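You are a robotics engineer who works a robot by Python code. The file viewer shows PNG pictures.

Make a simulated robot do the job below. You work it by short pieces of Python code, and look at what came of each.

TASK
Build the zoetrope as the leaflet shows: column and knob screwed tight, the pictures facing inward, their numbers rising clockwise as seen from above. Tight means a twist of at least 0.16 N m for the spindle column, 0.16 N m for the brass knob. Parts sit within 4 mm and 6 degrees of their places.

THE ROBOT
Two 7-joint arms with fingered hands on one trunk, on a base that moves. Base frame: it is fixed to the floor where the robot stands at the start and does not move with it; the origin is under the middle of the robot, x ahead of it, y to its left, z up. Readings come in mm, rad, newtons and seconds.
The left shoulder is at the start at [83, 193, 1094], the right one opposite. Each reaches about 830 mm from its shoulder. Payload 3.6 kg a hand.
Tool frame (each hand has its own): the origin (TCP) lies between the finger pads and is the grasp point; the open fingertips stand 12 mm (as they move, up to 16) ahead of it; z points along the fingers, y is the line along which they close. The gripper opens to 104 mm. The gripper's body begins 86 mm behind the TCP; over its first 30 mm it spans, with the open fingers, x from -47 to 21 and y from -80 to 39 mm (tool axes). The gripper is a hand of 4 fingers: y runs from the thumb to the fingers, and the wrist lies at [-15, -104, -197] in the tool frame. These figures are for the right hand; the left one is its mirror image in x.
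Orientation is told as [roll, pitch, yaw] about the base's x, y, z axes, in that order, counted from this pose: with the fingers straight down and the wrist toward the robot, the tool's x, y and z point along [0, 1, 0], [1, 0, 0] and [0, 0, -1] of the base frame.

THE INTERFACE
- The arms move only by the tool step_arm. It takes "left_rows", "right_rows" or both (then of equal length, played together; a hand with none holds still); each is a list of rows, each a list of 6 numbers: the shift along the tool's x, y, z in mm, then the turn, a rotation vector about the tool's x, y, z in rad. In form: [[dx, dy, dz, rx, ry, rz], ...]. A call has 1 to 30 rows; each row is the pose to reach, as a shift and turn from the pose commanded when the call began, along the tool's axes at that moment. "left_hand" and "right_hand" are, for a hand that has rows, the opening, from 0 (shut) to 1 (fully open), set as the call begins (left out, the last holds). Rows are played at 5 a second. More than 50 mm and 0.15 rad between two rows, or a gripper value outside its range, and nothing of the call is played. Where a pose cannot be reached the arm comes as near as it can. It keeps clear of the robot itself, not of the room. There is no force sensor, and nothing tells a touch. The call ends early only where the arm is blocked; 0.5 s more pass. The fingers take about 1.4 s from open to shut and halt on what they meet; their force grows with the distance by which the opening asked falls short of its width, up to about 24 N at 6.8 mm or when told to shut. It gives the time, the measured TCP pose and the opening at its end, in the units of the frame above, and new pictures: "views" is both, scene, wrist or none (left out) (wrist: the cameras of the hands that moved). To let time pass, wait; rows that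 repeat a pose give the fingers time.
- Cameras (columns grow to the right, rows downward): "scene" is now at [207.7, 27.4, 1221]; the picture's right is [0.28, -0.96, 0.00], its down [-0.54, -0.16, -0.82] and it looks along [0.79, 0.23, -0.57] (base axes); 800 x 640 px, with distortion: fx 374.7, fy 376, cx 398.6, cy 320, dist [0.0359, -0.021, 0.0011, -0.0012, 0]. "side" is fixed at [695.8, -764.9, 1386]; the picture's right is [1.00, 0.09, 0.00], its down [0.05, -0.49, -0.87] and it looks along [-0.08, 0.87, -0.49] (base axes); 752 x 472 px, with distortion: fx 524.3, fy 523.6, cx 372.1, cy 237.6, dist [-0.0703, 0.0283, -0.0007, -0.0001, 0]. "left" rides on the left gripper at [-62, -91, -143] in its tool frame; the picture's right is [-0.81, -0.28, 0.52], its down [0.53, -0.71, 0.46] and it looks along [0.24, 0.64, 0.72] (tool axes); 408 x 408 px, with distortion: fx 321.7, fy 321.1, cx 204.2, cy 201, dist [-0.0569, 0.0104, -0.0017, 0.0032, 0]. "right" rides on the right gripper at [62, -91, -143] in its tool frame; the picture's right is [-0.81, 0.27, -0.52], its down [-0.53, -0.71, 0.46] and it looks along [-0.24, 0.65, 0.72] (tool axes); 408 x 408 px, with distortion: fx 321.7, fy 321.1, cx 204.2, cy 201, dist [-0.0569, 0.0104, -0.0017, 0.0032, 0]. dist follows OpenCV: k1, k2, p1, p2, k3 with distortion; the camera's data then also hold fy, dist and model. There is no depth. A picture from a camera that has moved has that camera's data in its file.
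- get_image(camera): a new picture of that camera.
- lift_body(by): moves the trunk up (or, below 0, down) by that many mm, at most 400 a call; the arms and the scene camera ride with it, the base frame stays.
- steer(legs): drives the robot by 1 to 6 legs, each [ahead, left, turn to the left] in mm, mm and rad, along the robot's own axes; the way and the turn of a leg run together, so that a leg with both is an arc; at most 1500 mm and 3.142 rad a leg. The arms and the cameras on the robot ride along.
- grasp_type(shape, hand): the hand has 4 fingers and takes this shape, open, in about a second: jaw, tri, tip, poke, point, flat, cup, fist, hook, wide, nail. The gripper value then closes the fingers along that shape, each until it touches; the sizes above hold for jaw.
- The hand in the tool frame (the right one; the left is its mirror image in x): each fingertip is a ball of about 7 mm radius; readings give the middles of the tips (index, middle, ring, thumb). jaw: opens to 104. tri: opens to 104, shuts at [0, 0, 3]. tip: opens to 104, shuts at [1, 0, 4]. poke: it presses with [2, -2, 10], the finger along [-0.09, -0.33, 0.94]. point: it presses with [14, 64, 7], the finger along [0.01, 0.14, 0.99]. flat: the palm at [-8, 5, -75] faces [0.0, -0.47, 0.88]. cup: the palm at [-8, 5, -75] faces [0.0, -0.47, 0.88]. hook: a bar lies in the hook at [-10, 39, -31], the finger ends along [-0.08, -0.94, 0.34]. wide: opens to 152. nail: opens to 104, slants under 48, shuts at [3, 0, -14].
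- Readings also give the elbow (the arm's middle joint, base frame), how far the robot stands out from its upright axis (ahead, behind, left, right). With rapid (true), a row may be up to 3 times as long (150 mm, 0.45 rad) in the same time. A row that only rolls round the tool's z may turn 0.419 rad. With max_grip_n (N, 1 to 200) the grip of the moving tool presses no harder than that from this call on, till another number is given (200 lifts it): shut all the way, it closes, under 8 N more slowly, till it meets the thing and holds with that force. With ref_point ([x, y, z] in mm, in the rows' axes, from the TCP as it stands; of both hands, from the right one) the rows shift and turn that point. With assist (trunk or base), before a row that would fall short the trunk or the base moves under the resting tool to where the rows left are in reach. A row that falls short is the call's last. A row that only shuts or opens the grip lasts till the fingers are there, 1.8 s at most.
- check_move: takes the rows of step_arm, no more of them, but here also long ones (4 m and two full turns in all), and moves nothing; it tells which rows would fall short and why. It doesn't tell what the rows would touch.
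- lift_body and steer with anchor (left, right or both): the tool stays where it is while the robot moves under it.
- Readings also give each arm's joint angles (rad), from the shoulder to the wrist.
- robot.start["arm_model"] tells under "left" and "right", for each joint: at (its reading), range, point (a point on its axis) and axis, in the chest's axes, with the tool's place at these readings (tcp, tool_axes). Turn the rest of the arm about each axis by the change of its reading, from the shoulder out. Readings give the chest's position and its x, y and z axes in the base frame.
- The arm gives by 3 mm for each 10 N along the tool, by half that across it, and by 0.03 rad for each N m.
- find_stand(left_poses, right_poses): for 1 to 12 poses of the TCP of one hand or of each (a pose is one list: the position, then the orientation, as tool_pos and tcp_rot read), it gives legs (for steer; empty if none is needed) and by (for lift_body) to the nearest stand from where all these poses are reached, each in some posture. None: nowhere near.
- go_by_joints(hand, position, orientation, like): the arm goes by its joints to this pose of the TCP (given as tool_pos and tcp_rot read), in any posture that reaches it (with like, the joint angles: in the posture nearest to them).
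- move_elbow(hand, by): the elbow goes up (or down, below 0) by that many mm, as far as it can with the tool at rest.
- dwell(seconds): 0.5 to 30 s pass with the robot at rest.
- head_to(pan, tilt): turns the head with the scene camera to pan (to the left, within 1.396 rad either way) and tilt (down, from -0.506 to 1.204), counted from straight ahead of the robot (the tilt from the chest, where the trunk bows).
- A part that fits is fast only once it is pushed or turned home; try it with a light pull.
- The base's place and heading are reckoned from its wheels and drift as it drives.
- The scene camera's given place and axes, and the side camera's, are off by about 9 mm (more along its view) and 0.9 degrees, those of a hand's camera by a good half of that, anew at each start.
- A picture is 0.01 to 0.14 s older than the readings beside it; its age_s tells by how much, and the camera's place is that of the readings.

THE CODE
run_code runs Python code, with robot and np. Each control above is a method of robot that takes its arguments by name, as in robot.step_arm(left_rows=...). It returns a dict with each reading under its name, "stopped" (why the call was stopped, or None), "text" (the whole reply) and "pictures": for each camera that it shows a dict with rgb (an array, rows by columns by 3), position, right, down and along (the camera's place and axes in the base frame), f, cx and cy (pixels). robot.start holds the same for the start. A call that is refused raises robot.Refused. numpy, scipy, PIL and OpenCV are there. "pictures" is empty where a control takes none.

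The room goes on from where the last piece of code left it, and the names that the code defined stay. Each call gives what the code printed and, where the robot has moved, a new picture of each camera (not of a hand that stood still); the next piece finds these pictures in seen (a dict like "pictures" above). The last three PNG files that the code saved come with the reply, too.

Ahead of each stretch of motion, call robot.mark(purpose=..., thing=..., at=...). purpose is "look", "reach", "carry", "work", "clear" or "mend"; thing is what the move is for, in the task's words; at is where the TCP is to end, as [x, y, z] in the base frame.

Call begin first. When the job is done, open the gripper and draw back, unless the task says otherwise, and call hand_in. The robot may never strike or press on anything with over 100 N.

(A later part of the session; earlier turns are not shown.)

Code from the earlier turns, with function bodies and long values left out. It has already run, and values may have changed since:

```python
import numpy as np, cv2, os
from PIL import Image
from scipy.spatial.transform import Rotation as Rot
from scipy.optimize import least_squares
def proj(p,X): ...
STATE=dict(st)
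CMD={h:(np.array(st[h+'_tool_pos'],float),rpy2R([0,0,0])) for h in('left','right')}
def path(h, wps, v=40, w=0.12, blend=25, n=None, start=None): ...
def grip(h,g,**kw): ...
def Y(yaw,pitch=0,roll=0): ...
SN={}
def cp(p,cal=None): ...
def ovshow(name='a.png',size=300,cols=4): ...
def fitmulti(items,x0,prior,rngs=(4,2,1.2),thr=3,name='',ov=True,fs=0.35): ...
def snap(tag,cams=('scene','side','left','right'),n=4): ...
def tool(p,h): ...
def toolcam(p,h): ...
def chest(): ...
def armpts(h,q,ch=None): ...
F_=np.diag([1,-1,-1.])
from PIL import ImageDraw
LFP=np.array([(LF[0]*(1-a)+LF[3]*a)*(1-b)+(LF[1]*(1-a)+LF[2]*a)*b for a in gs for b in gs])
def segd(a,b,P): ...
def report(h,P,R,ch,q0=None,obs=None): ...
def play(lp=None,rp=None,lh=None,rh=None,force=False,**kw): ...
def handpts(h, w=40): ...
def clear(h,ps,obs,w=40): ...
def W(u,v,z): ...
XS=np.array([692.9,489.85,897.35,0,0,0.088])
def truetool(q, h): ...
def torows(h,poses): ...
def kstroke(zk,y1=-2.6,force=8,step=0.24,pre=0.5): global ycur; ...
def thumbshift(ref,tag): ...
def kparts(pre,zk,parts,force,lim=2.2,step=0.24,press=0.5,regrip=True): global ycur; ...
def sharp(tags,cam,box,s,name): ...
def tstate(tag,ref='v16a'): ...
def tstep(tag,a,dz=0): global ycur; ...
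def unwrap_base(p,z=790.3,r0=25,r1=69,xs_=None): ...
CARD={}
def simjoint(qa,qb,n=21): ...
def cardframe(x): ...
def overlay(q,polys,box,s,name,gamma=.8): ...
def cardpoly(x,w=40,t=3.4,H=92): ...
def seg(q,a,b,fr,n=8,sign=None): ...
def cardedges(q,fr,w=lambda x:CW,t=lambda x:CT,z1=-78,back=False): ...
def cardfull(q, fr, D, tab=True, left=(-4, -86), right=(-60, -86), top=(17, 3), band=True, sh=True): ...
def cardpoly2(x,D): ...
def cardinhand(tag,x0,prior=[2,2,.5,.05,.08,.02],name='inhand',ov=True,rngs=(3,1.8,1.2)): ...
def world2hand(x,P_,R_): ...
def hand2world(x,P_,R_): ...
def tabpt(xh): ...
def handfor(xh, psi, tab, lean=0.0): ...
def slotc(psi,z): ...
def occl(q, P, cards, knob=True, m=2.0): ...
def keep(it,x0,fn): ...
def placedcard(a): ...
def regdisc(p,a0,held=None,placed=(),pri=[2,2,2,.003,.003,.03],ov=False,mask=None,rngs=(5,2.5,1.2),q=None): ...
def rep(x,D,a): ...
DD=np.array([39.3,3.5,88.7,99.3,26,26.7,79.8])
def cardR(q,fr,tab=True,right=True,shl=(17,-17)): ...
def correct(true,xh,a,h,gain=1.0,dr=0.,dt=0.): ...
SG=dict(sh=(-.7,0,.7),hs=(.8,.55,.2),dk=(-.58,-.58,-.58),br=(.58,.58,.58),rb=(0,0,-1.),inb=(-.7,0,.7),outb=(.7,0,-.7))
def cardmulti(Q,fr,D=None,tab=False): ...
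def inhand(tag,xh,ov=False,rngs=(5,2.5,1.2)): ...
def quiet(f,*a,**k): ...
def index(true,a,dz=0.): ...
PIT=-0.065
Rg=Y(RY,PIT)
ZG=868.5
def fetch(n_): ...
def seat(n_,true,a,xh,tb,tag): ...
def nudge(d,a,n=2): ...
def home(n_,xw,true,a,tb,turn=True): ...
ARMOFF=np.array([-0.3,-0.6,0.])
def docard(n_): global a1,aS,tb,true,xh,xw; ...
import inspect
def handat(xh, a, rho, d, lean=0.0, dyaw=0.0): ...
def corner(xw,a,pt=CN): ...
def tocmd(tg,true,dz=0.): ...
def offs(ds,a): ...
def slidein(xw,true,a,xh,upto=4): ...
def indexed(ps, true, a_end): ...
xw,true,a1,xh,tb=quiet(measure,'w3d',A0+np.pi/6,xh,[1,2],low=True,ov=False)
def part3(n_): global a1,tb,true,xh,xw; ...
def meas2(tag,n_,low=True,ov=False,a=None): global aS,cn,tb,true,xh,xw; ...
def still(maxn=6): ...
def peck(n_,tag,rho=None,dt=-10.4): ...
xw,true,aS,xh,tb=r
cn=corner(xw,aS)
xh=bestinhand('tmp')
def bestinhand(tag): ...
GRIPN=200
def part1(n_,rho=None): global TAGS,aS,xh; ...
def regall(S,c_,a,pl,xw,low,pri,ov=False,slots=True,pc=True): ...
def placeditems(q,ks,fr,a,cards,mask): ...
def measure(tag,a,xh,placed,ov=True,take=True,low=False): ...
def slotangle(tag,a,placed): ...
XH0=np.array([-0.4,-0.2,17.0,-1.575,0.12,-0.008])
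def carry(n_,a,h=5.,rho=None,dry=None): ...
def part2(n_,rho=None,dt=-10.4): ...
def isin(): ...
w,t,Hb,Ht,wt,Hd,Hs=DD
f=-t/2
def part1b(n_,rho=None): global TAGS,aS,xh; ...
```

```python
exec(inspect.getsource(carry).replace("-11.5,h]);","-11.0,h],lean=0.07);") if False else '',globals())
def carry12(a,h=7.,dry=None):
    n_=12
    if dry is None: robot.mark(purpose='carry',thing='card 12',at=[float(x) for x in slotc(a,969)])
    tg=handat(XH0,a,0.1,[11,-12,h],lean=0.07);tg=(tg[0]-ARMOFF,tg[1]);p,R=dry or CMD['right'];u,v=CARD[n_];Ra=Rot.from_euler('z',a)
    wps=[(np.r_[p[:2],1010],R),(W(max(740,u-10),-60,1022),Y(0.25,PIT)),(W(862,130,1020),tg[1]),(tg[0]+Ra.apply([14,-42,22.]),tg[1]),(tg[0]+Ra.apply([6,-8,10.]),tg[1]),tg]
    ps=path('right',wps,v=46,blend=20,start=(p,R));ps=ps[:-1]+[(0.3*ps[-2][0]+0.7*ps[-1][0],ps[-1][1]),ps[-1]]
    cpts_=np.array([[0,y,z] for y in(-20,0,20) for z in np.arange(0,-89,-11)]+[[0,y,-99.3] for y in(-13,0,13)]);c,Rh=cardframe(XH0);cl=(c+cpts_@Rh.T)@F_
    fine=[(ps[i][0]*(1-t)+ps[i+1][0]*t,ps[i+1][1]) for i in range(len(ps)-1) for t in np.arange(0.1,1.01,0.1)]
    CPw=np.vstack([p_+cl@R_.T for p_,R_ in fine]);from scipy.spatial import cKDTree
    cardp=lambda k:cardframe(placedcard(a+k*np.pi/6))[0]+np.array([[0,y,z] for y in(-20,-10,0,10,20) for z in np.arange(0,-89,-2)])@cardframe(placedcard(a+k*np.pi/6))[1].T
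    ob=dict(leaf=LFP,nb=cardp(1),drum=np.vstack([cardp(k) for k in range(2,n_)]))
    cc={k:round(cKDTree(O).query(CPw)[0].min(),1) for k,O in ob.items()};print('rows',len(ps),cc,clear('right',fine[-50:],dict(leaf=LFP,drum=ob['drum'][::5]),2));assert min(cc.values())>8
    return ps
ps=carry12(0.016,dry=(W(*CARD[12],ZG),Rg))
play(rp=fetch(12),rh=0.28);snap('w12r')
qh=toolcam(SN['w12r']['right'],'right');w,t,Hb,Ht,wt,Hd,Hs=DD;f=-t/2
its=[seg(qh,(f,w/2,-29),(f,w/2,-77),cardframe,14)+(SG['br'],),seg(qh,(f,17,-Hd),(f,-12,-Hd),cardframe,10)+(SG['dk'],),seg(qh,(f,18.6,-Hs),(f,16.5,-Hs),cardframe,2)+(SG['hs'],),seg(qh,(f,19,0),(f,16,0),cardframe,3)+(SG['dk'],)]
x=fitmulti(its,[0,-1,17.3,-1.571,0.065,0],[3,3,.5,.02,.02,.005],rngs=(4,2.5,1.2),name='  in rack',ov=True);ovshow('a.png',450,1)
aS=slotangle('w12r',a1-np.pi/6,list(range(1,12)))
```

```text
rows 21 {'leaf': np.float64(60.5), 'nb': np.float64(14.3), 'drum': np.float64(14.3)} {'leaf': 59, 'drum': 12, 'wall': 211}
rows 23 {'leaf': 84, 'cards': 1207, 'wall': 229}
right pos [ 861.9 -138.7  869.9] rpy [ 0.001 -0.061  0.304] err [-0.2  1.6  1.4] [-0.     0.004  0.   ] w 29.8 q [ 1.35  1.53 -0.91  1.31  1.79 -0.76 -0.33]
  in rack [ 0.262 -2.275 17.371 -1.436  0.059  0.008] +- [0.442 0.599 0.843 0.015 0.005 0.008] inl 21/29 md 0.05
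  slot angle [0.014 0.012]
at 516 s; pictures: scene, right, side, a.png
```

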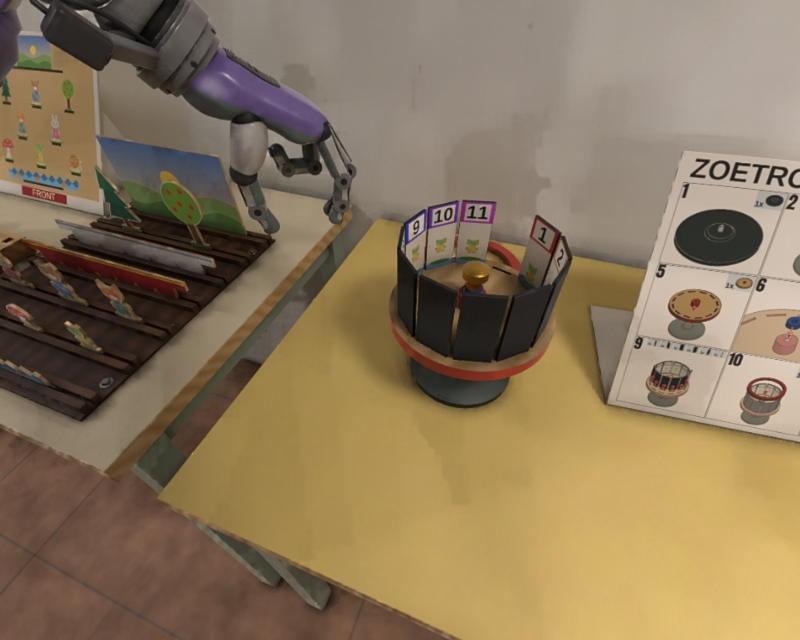

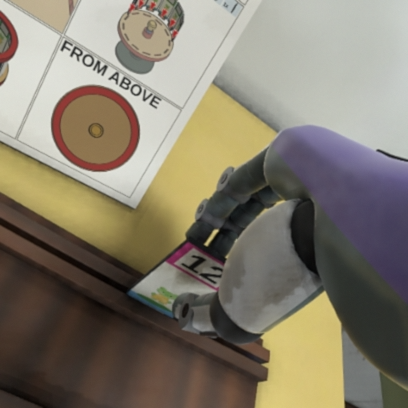

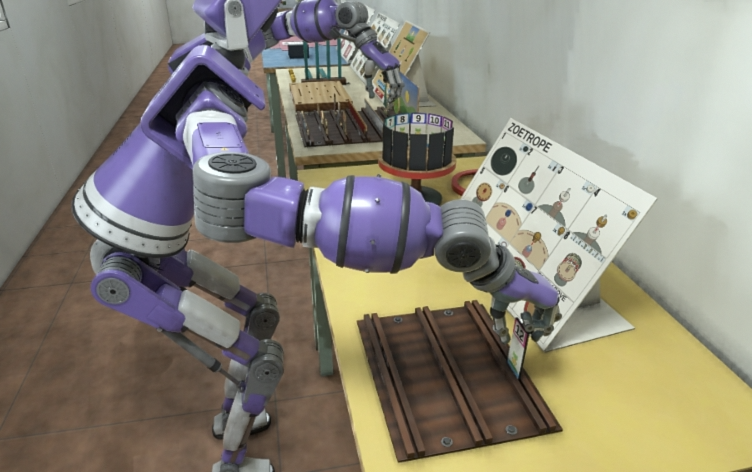

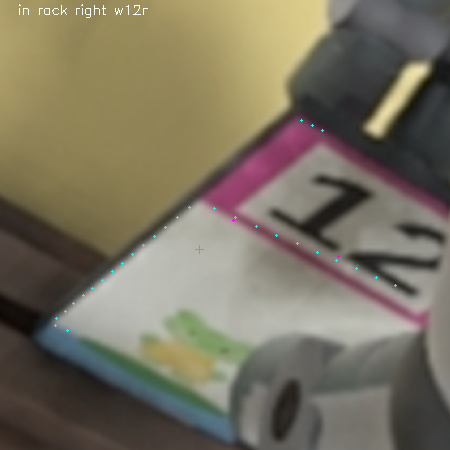

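```python
TAGS=[];grip('right',0,max_grip_n=GRIPN);assert STATE['right_width']<4
play(rp=carry12(aS));print('  ',STATE['right_fingertips'])
snap('tmp',('right',));xh=bestinhand('tmp')
meas2('w12a',12,low=False,ov=False);meas2('w12a',12,low=False,ov=True)
```

```text
right pos [ 862.1 -138.7  869.7] rpy [ 0.002 -0.062  0.306] err [0.  1.6 1.2] [0.001 0.004 0.002] w 0.0 q [ 1.35  1.53 -0.91  1.31  1.79 -0.76 -0.33]
rows 21 {'leaf': np.float64(60.5), 'nb': np.float64(14.3), 'drum': np.float64(14.3)} {'leaf': 59, 'drum': 12, 'wall': 211}
right pos [796.3 484.4 987.4] rpy [ 0.11  -0.048  0.008] err [ 0.4 -0.6  0. ] [0.002 0.002 0.004] w 0.0 q [ 2.04  0.16 -1.21  1.42  0.72 -1.7   1.39]
   [[5.7, -7.3, 0.0], [-9.8, 7.3, 5.1], [-25.8, -4.0, -66.1], [-14.6, 4.6, -3.8]]
inhand [ 0.968  1.253 14.002 -1.637  0.188  0.047] +- [0.7   0.515 0.5   0.017 0.006 0.017] inl 9/44 md 0.17
card [ 794.117  484.462 1004.202   -0.025    0.145    0.17 ] +- [0.753 0.836 0.976 0.033 0.01  0.021] inl 10/91 md 0.19
  disc angle 0.0315 [ 0.001 -0.001]
  tab radial,tangential,height [3.99 7.66 9.24] yaw,lean,roll [-0.067  0.148  0.161]
  tab radial,tangential,height [ 3.78  9.   10.02] yaw,lean,roll [-0.057  0.145  0.17 ]
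  => corner [ 2.74 -3.77  7.84] xh [ 1.59   1.563 14.61  -1.627  0.187  0.057] off [ 0.43 -0.54  2.24] still 2
inhand [ 9.941  1.465 14.608 -1.637  0.202 -0.082] +- [1.098 3.171 0.5   0.085 0.05  0.025] inl 11/44 md 0.22
card [ 795.462  493.688 1000.671   -0.055    0.158   -0.01 ] +- [2.92  0.804 1.245 0.051 0.027 0.027] inl 19/100 md 0.17
  disc angle 0.0314 [ 0.001 -0.001]
  tab radial,tangential,height [1.66 3.83 9.64] yaw,lean,roll [-0.066  0.16   0.031]
  tab radial,tangential,height [3.03 1.01 5.26] yaw,lean,roll [-0.086  0.158 -0.01 ]
  => corner [  1.92 -11.94   5.38] xh [10.428  0.32  10.169 -1.658  0.197 -0.124] off [ 0.47 -0.59  2.09] still 2
at 522 s; pictures: scene, right, side, a.png
```

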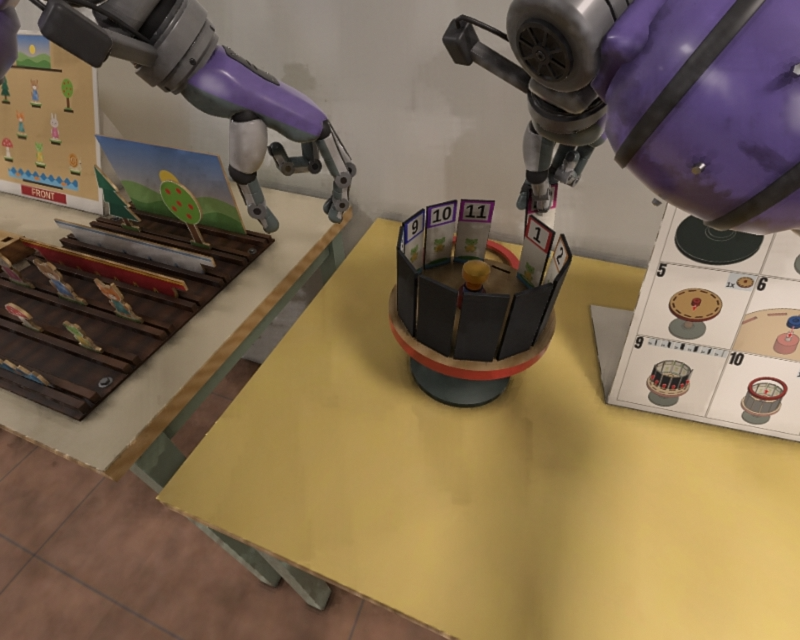

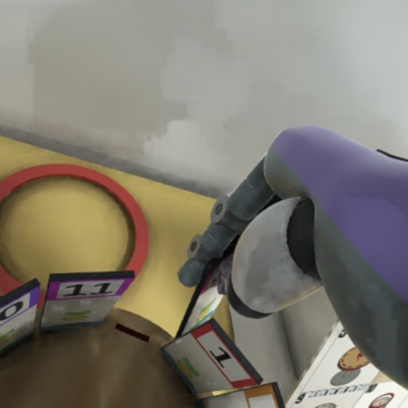

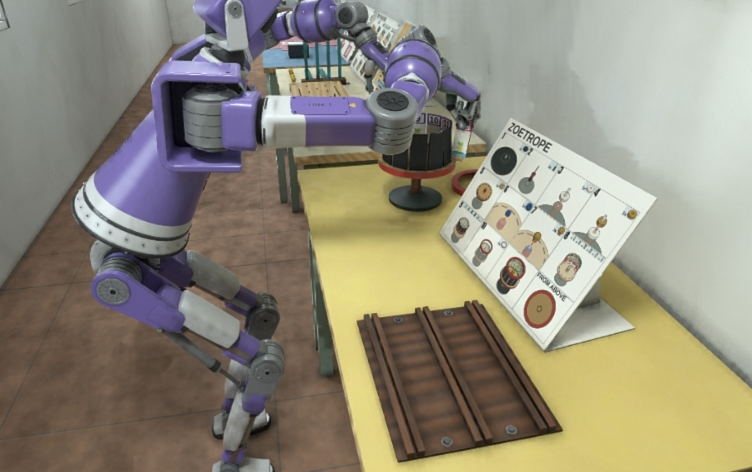

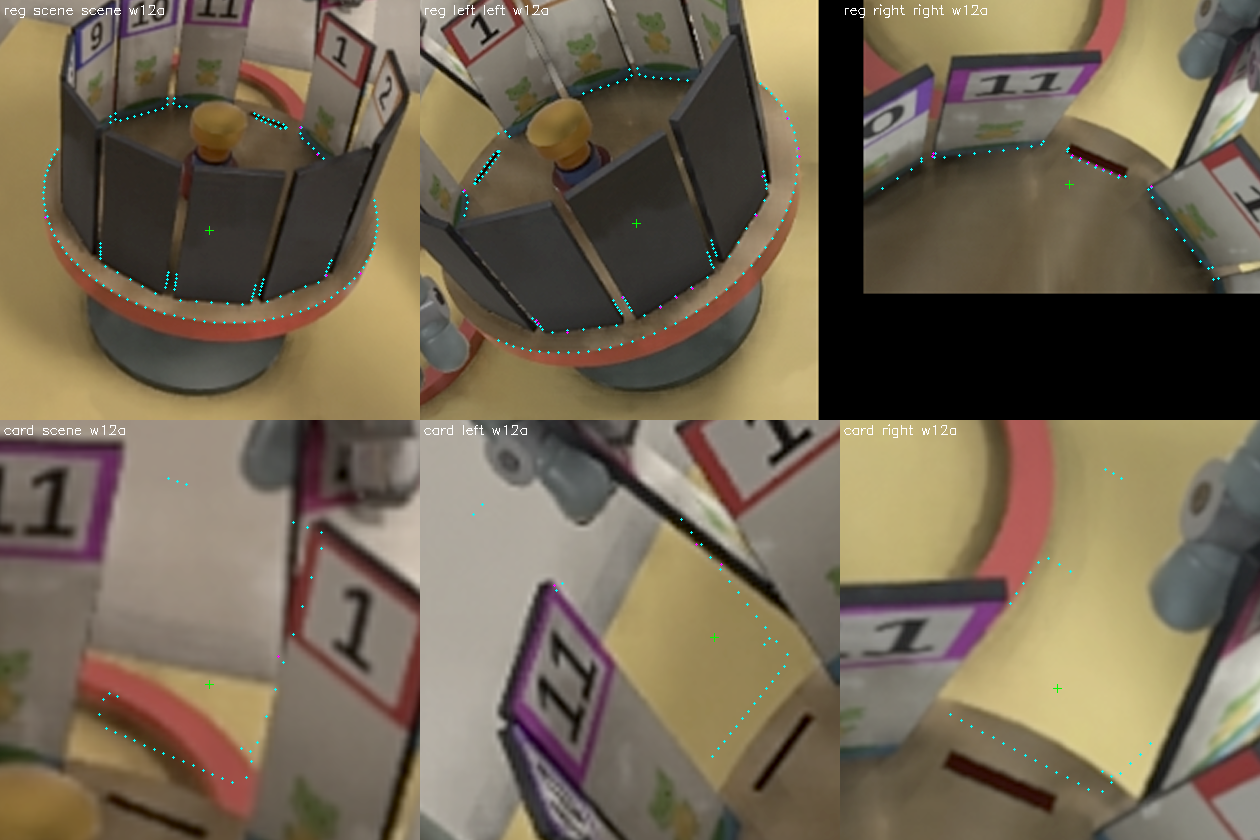

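```python
snap('x1',n=6);print(STATE['right_fingertips'])
X_=np.array([800,470,965.])
def big(tag,items,name,size=640,gamma=0.7):
    out=[]
    for c,X_,half in items:
        p=SN[tag][c];uv=proj(cp(p),np.array([X_],float))[0];b=(int(uv[0]-half),int(uv[1]-half),int(uv[0]+half),int(uv[1]+half))
        im=Image.fromarray(p['rgb']).crop(b).resize((size,size),Image.LANCZOS);im=Image.fromarray((255*(np.array(im)/255.)**gamma).astype(np.uint8));ImageDraw.Draw(im).text((3,3),'%s %s %s'%(tag,c,b),fill=(255,255,0));out.append(np.array(im));print(c,b,size/(2*half))
    while len(out)%2: out.append(out[0]*0)
    Image.fromarray(np.vstack([np.hstack(out[i:i+2]) for i in range(0,len(out),2)])).save(name)
big('x1',[('scene',X_,64),('side',X_,40),('left',X_,80),('right',X_,80)],'a.png')
```

```text
[[5.7, -7.3, 0.0], [-9.8, 7.3, 5.1], [-25.8, -4.0, -66.1], [-14.6, 4.6, -3.8]]
scene (473, 156, 601, 284) 5.0
side (421, 95, 501, 175) 8.0
left (122, -26, 282, 133) 4.0
right (127, 206, 287, 366) 4.0
at 522 s; pictures: a.png
```

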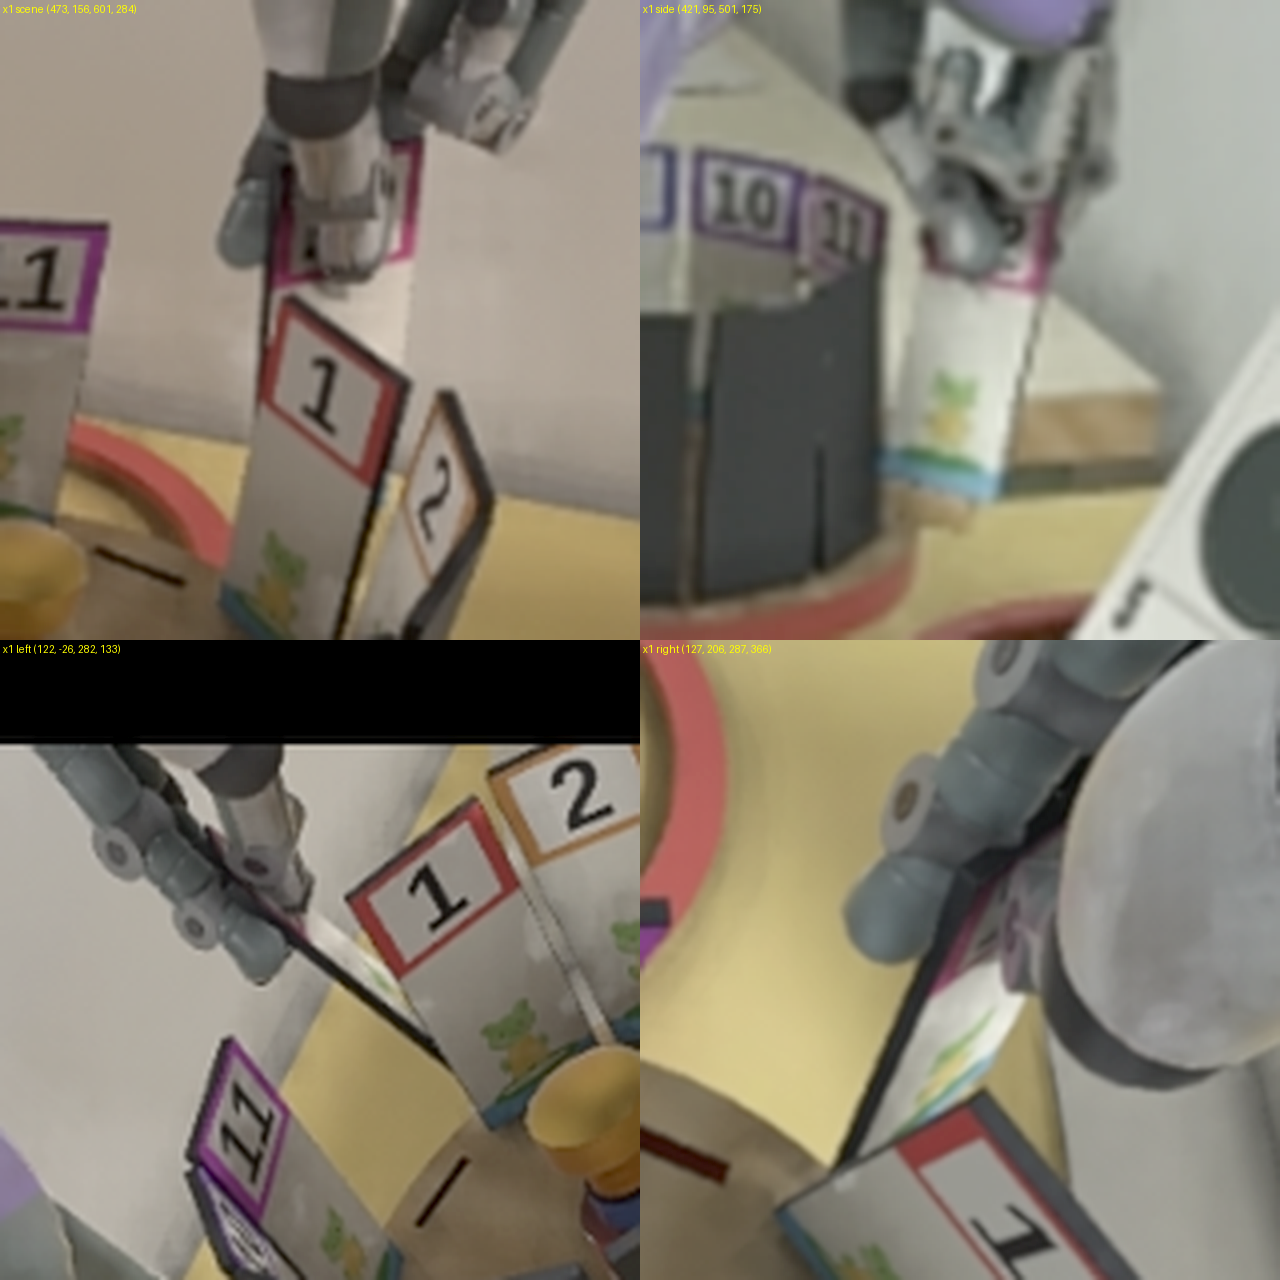

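```python
w,t,Hb,Ht,wt,Hd,Hs=DD;f=-t/2;S=SN['x1'];pl=list(range(1,12))
Q={c_:quiet(lambda c_=c_:regall(S,c_,0.0315,pl,None,False,[2,2,2,.003,.003,.004])[0]) for c_ in('scene','left','right')};Q['side']=cp(S['side'])
obs=[('side',(f,-w/2,-Hd),(471.25,131.75)),('side',(f,w/2,-Hd),(456.6,129.75)),('side',(f,-w/2,-Hb),(466,157.75)),('side',(f,w/2,-Hb),(451,155.25)),('side',(f,-13,-Ht),(462,161.6)),
('scene',(f,-w/2,0),(557.2,184.6)),('scene',(f,-w/2,-Hd),(555.6,208)),('scene',(f,w/2,-Hd),(528.4,213)),('right',(f,w/2,0),(210.75,267.25)),('right',(f,w/2,-Hd),(200,295.25))]
def res(x):
    c,R=cardframe(x);return np.concatenate([proj(Q[c_],(c+R@np.array(P))[None])[0]-(np.array(uv)-0.5) for c_,P,uv in obs])
s=least_squares(res,[800,470,1000,1.0,0,0]);x12=s.x;print(x12.round(3),s.fun.round(1))
P_,R_=truetool(Q['right'],'right');print(world2hand(x12,P_,R_).round(3))
def drawcard(q,x,X_,half,size=640):
    c,R=cardframe(x);uv0=proj(q,np.array([X_],float))[0];b=(int(uv0[0]-half),int(uv0[1]-half),int(uv0[0]+half),int(uv0[1]+half));sc=size/(2*half)
    im=Image.fromarray(q['rgb']).crop(b).resize((size,size),Image.LANCZOS);im=Image.fromarray((255*(np.array(im)/255.)**.7).astype(np.uint8));d=ImageDraw.Draw(im)
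    out=[(w/2,0),(w/2,-Hb),(13,-Hb),(13,-Ht),(-13,-Ht),(-13,-Hb),(-w/2,-Hb),(-w/2,0),(w/2,0)]
    for L in(out,[(w/2,-Hd),(-w/2,-Hd)],[(w/2,-Hs),(-w/2,-Hs)]):
        uv=(proj(q,np.array([c+R@[f,y,z] for y,z in L]))+0.5-b[:2])*sc;d.line([tuple(u) for u in uv],fill=(0,255,255))
    return np.array(im)
ims=[drawcard(Q[c_],x12,X_,h_) for c_,h_ in(('scene',64),('side',40),('left',80),('right',80))]
Image.fromarray(np.vstack([np.hstack(ims[:2]),np.hstack(ims[2:])])).save('a.png')
c,R=cardframe(x12)
for nm,P in(('TL',(0,w/2,0)),('TR',(0,-w/2,0)),('BL',(0,w/2,-Hb)),('BR',(0,-w/2,-Hb)),('tabL',(0,13,-Ht)),('tabR',(0,-13,-Ht))):
    p=c+R@np.array(P);d=p[:2]-XS[:2];print(nm,p.round(1),'r %.1f ang %.3f'%(np.linalg.norm(d),np.arctan2(d[1],d[0])))
```

```text
[ 806.627  477.167 1003.727    1.074    0.304    0.002] [ 0.1  0.4 -0.2 -0.7 -0.2  0.1  0.1 -0.8  0.4 -0.   0.3 -0.5 -0.1 -0.4 -0.1  1.7  0.3 -0.5 -0.3  0.4]
[ -5.527 -10.923  16.055  -0.516   0.422  -0.012]
TL [ 789.4  486.5 1003.8] r 96.5 ang -0.034
TR [ 823.9  467.8 1003.7] r 132.8 ang -0.167
BL [776.5 463.3 919.1] r 87.8 ang -0.307
BR [811.1 444.6 919. ] r 126.6 ang -0.366
tabL [780.9 457.4 909. ] r 93.8 ang -0.354
tabR [803.7 445.  908.9] r 119.6 ang -0.385
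at 522 s; pictures: a.png
```

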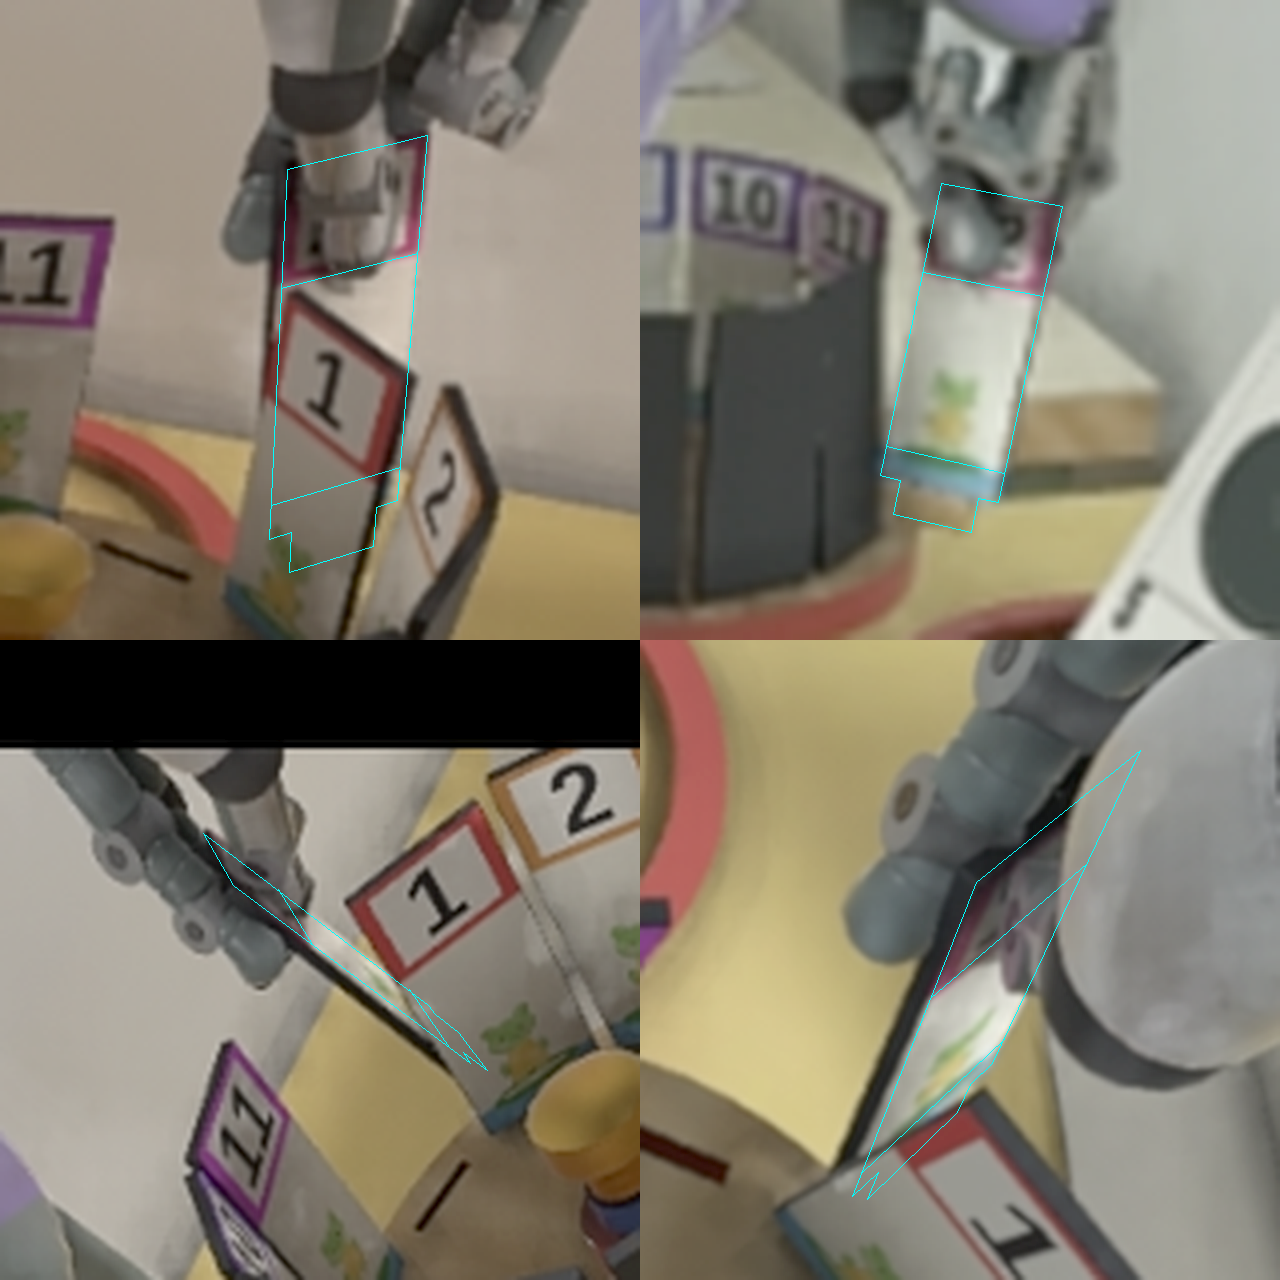

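```python
xo=world2hand(x12,P_,R_)
def R2rpy(R):
    e=Rot.from_matrix(R@Y(0).T).as_euler('xyz');return e
for psi in(0.03,0.3,0.55,0.8,1.05,1.3,1.57):
    tg=handat(xo,psi,0.08,[0,-11,3],lean=0.07);tg2=handat(xo,psi,0,[0,-13,-10])
    ps=path('right',[(CMD['right'][0]+np.array([20,0,0]),CMD['right'][1]),(tg[0]+np.array([0,0,30]),tg[1]),tg,tg2],v=46)
    t_=robot.check_move(right_rows=torows('right',ps))['text'];print(psi,tg[0].round(),R2rpy(tg[1]).round(2),'wrist',(tg[0]+tg[1]@np.array([-15,-104,-197])).round(),len(ps),t_[:330].replace('\n',' '));print()
print([ (j['range']) for j in robot.start['arm_model']['right']['joints']] if 'joints' in robot.start['arm_model']['right'] else robot.start['arm_model']['right'].keys())
print(SN['x1']['scene']['position'],STATE['right_elbow'],STATE['left_elbow'])
```

```text
0.03 [789. 500. 986.] [ 0.35 -0.09 -1.06] wrist [ 659.  565. 1156.] 13 every row is in reach right fingertips at the last pose, as now bent (base frame): [[783.0, 513.0, 972.0], [781.0, 495.0, 965.0], [733.0, 494.0, 1022.0], [771.0, 494.0, 971.0]]

0.3 [782. 525. 986.] [ 0.35 -0.09 -0.79] wrist [ 640.  553. 1156.] 11 every row is in reach right fingertips at the last pose, as now bent (base frame): [[774.0, 536.0, 972.0], [776.0, 518.0, 965.0], [731.0, 505.0, 1022.0], [767.0, 515.0, 971.0]]

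0.55 [771. 547. 986.] [ 0.35 -0.09 -0.54] wrist [ 626.  538. 1156.] 9 every row is in reach right fingertips at the last pose, as now bent (base frame): [[760.0, 555.0, 972.0], [767.0, 538.0, 965.0], [726.0, 513.0, 1022.0], [759.0, 532.0, 971.0]]

0.8 [754. 564. 986.] [ 0.35 -0.09 -0.29] wrist [ 616.  520. 1156.] 7 every row is in reach right fingertips at the last pose, as now bent (base frame): [[742.0, 570.0, 972.0], [753.0, 555.0, 965.0], [719.0, 521.0, 1022.0], [746.0, 547.0, 971.0]]

1.05 [734. 577. 986.] [ 0.35 -0.09 -0.04] wrist [ 611.  500. 1156.] 7 every row is in reach right fingertips at the last pose, as now bent (base frame): [[721.0, 579.0, 972.0], [735.0, 568.0, 965.0], [711.0, 527.0, 1022.0], [730.0, 559.0, 971.0]]

1.3 [711. 584. 986.] [ 0.35 -0.09  0.21] wrist [ 611.  480. 1156.] 7 every row is in reach right fingertips at the last pose, as now bent (base frame): [[698.0, 584.0, 972.0], [714.0, 576.0, 965.0], [701.0, 530.0, 1022.0], [712.0, 566.0, 971.0]]

1.57 [685. 586. 986.] [ 0.35 -0.09  0.48] wrist [ 617.  458. 1156.] 9 every row is in reach right fingertips at the last pose, as now bent (base frame): [[673.0, 582.0, 972.0], [691.0, 578.0, 965.0], [690.0, 531.0, 1022.0], [691.0, 568.0, 971.0]]

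dict_keys(['at', 'range', 'point', 'axis', 'slides', 'tcp', 'tool_axes'])
[ 376.2  348.9 1215.3] [643.3, 175.2, 1089.6] [228.9, 777.3, 1149.1]
at 522 s; pictures: scene, side
```

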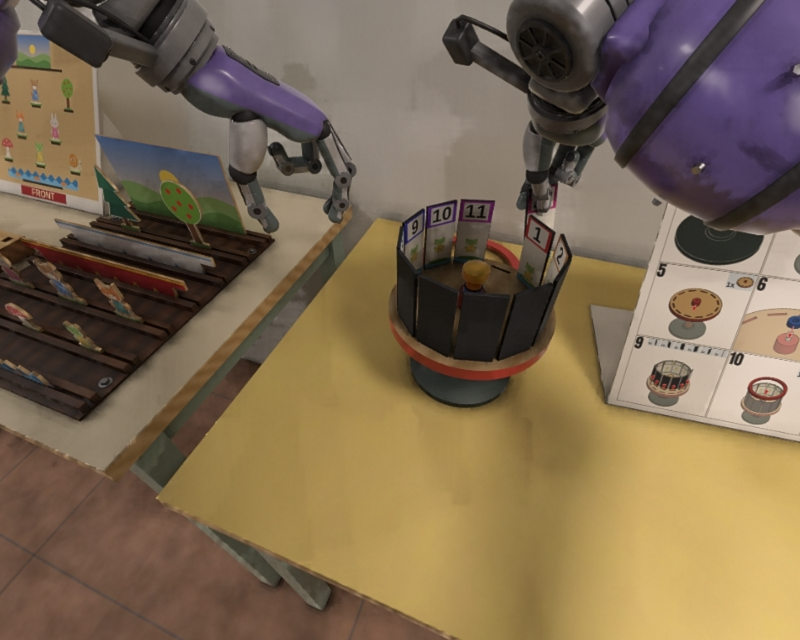

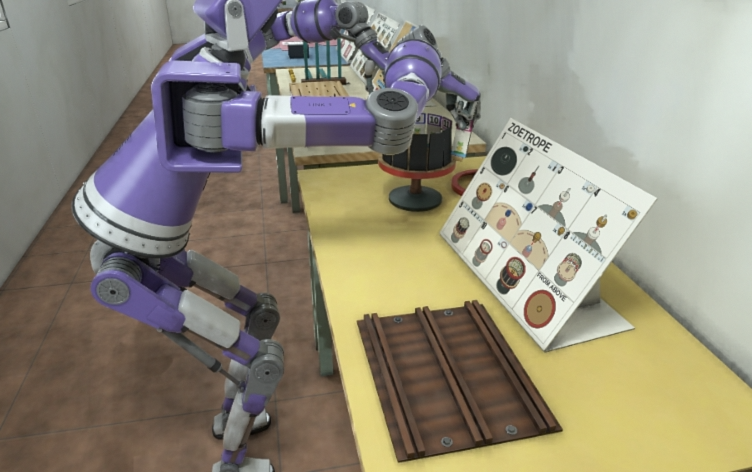

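```python
print(robot.start['arm_model']['right']['range'])
tg=handat(xo,0.03,0.08,[0,-11,3],lean=0.07)
ps=path('right',[(CMD['right'][0]+np.array([20,0,0]),CMD['right'][1]),(tg[0]+np.array([25,0,6]),tg[1]),tg],v=46)
r=robot.check_move(right_rows=torows('right',ps));print(r['text'][:1500]);print(r.keys())
```

```text
[[-1.15192, 2.96706], [-0.40143, 2.56563], [-2.56563, 2.56563], [0.03491, 2.51327], [-2.86234, 2.86234], [-2.00713, 2.00713], [-3.00197, 3.00197]]
every row is in reach
right fingertips at the last pose, as now bent (base frame): [[790.0, 508.0, 987.0], [786.0, 491.0, 979.0], [743.0, 485.0, 1038.0], [777.0, 489.0, 985.0]]
dict_keys(['stopped', 'text', 'every row is in reach', 'right fingertips at the last pose, as now bent (base frame)', 'pictures'])
at 522 s; pictures: scene, side
```

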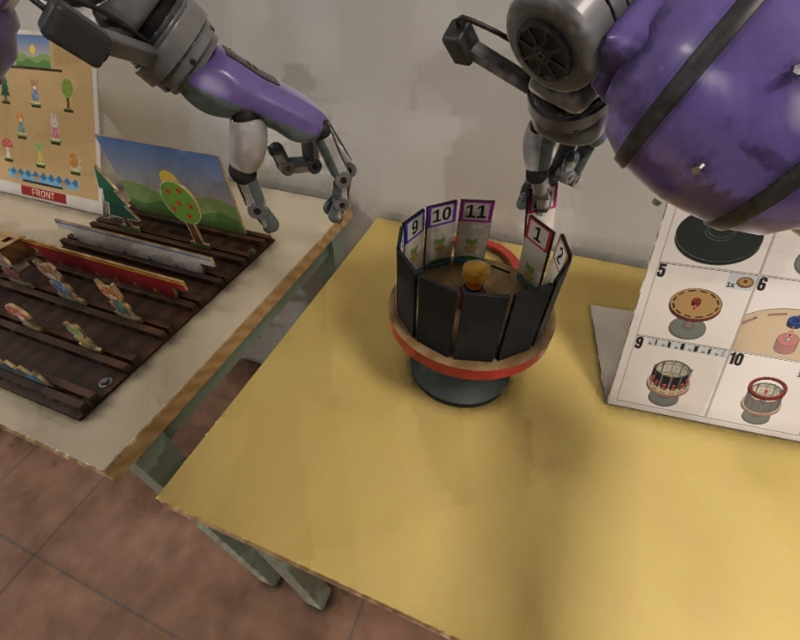

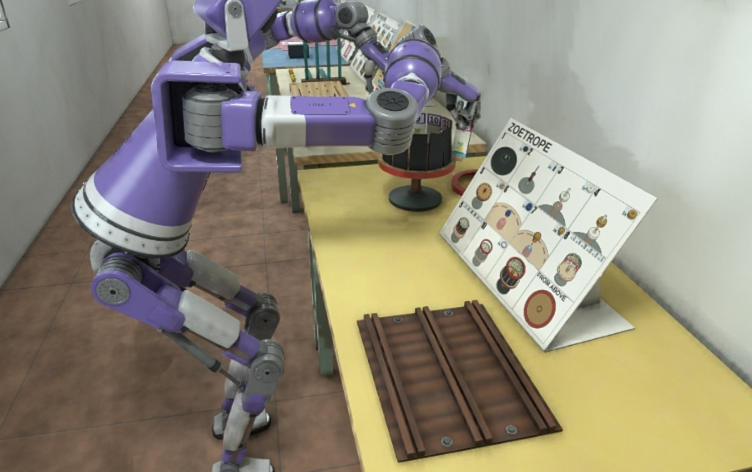

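```python
drum=np.array([[XS[0]+86*np.cos(a),XS[1]+86*np.sin(a),987] for a in np.arange(0,6.28,0.1)])
ch=chest();q=np.array(STATE['right_joint angles'])
for p_,R__ in ps: q=report('right',p_,R__,ch,q,obs=dict(drum=drum,left=np.array([STATE['left_tool_pos']])+handpts('left',47)[0]@CMD['left'][1].T))
A=armpts('right',q,ch);cam=np.array(SN['x1']['scene']['position'])
for z in(897,940,985):
    L=cam+np.linspace(0,1,60)[:,None]*(slotc(0.03,z)-cam);print(z,round(segd(A[3],A[5],L)),round(segd(A[5],tg[0],L[:50])))
print(proj(cp(SN['x1']['scene']),np.array([A[3],(A[3]+A[5])/2,A[5],slotc(.03,897),slotc(.03,985)])).round())
```

```text
right [811. 485. 987.] [ 0.11 -0.05  0.  ] e 0.0 q [ 2.16  0.18 -1.38  1.35  0.87 -1.58  1.44] el [ 643.  170. 1120.] wr [ 697.  449. 1176.] d 505 {'drum': (177, 150, 28), 'left': (203, 132, 192)}
right [816. 487. 988.] [ 0.13 -0.07 -0.11] e 0.0 q [ 2.22  0.16 -1.47  1.32  0.91 -1.58  1.58] el [ 640.  178. 1135.] wr [ 695.  459. 1174.] d 510 {'drum': (178, 147, 32), 'left': (193, 133, 185)}
right [815. 488. 988.] [ 0.15 -0.08 -0.22] e 0.0 q [ 2.26  0.13 -1.55  1.29  0.94 -1.6   1.72] el [ 636.  187. 1148.] wr [ 689.  471. 1172.] d 514 {'drum': (179, 146, 31), 'left': (181, 131, 175)}
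right [815. 490. 989.] [ 0.18 -0.09 -0.34] e 0.0 q [ 2.3   0.09 -1.61  1.26  0.98 -1.62  1.84] el [ 631.  198. 1158.] wr [ 684.  483. 1170.] d 519 {'drum': (180, 145, 31), 'left': (169, 131, 164)}
right [815. 492. 989.] [ 0.21 -0.1  -0.45] e 0.0 q [ 2.33  0.04 -1.66  1.22  1.02 -1.65  1.96] el [ 625.  211. 1165.] wr [ 681.  495. 1168.] d 526 {'drum': (180, 145, 30), 'left': (157, 133, 154)}
right [815. 493. 990.] [ 0.23 -0.1  -0.56] e 0.0 q [ 2.35 -0.01 -1.71  1.16  1.06 -1.67  2.06] el [ 618.  225. 1170.] wr [ 678.  508. 1166.] d 534 {'drum': (181, 146, 30), 'left': (146, 136, 144)}
right [815. 495. 990.] [ 0.26 -0.11 -0.67] e 0.0 q [ 2.37 -0.06 -1.74  1.09  1.09 -1.7   2.15] el [ 611.  239. 1173.] wr [ 677.  521. 1165.] d 543 {'drum': (181, 148, 30), 'left': (136, 140, 134)}
right [814. 496. 991.] [ 0.29 -0.11 -0.79] e 0.0 q [ 2.37 -0.11 -1.77  1.01  1.13 -1.74  2.23] el [ 603.  255. 1173.] wr [ 677.  534. 1164.] d 553 {'drum': (181, 150, 30), 'left': (127, 144, 126)}
right [814. 498. 991.] [ 0.31 -0.1  -0.9 ] e 0.0 q [ 2.37 -0.17 -1.8   0.91  1.16 -1.77  2.3 ] el [ 593.  271. 1171.] wr [ 679.  547. 1163.] d 564 {'drum': (178, 153, 31), 'left': (119, 148, 119)}
right [814. 500. 992.] [ 0.34 -0.09 -1.01] e 0.0 q [ 2.36 -0.24 -1.81  0.8   1.17 -1.8   2.35] el [ 582.  288. 1166.] wr [ 682.  560. 1162.] d 576 {'drum': (176, 157, 31), 'left': (114, 154, 113)}
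right [803. 500. 989.] [ 0.35 -0.09 -1.06] e 0.0 q [ 2.37 -0.26 -1.83  0.81  1.21 -1.83  2.42] el [ 579.  292. 1167.] wr [ 673.  565. 1159.] d 575 {'drum': (173, 154, 22), 'left': (105, 147, 104)}
right [789. 500. 986.] [ 0.35 -0.09 -1.06] e 0.0 q [ 2.39 -0.24 -1.86  0.89  1.26 -1.84  2.49] el [ 581.  287. 1174.] wr [ 659.  565. 1156.] d 566 {'drum': (169, 149, 8), 'left': (96, 133, 93)}
897 109 92
940 95 77
985 77 67
[[964. 119.]
 [577.  45.]
 [403.  28.]
 [500. 269.]
 [515. 208.]]
at 522 s; pictures: none, as the robot has not moved
```

```python
aS=0.0315;true=(P_,R_);p,R=CMD['right']
t2=tocmd(handat(xo,aS,0.08,[24,-11.5,9],lean=0.06),true);t3=tocmd(handat(xo,aS,0.08,[13,-11.5,7],lean=0.06),true)
ps=path('right',[(p+np.array([22,-5,1.]),R),t2,t3],v=30,w=0.11,blend=6)
def cardclear(ps,xh_,a):
    from scipy.spatial import cKDTree
    cpts_=np.array([[0,y,z] for y in(-20,0,20) for z in np.arange(0,-89,-4)]+[[0,y,-99.3] for y in(-13,0,13)]);c,Rh=cardframe(xh_);cl=(c+cpts_@Rh.T)@F_
    cardp=lambda k:cardframe(placedcard(a+k*np.pi/6))[0]+np.array([[0,y,z] for y in np.arange(-20,21,4) for z in np.arange(0,-89,-2)])@cardframe(placedcard(a+k*np.pi/6))[1].T
    Tr=cKDTree(np.vstack([cardp(k) for k in range(1,12)]));Hp,rad=handpts('right',2);Hp=np.vstack([STATE['right_fingertips'],Hp[3:]]);rad=np.r_[[7]*4,rad[3:]]
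    return [(round(Tr.query(p_+cl@R_.T)[0].min()),round((p_+cl@R_.T)[:,2].min()-897.35),round((Tr.query(p_+Hp@R_.T)[0]-rad).min())) for p_,R_ in ps]
print(len(ps),cardclear(ps,xo,aS),clear('right',ps,dict(leaf=LFP),10))
print(cardclear([handat(xo,aS,0.08,[0,-10.5,-2],lean=0.06),handat(xo,aS,0.0,[0,-13,-10],lean=0.0)],xo,aS))
```

```text
13 [(15, 12, 23), (21, 12, 26), (19, 11, 26), (20, 11, 28), (22, 11, 30), (23, 10, 28), (26, 10, 26), (27, 10, 24), (27, 9, 23), (25, 9, 23), (25, 9, 23), (24, 8, 23), (15, 7, 19)] {'leaf': 74, 'wall': 196}
[(4, -2, 9), (5, -10, 2)]
at 522 s; pictures: none, as the robot has not moved
```

```python
robot.mark(purpose='mend',thing='card 12',at=[float(x) for x in ps[-1][0]])
play(rp=ps);print(STATE['right_fingertips']);still();snap('x2',n=5)
S=SN['x2'];P_,R_=tool(S['right'],'right');xg=hand2world(xo,P_,R_)
Q={c_:quiet(lambda c_=c_:regall(S,c_,aS,pl,xg,False,[2,2,2,.003,.003,.004])[0]) for c_ in('scene','left','right')};Q['side']=cp(S['side'])
P_,R_=truetool(Q['right'],'right');xg=hand2world(xo,P_,R_);print(xg.round(3));X_=slotc(aS,950)+np.array([10,0,0])
ims=[drawcard(Q[c_],xg,X_,h_) for c_,h_ in(('scene',56),('side',40),('left',80),('right',80))]
Image.fromarray(np.vstack([np.hstack(ims[:2]),np.hstack(ims[2:])])).save('a.png')
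```

```text
right pos [799.3 502.1 989.4] rpy [ 0.364 -0.097 -1.073] err [-1.1  1.  -0.2] [ 0.001 -0.004 -0.002] w 0.0 q [ 2.24 -0.25 -1.55  0.81  0.87 -1.96  2.37]
[[6.0, -8.5, -1.1], [-6.8, 6.5, 5.2], [-25.8, -4.0, -66.1], [-15.0, 5.3, -4.4]]



[ 794.225  486.413 1005.02     0.017    0.055    0.079]
at 526 s; pictures: scene, right, side, a.png
```

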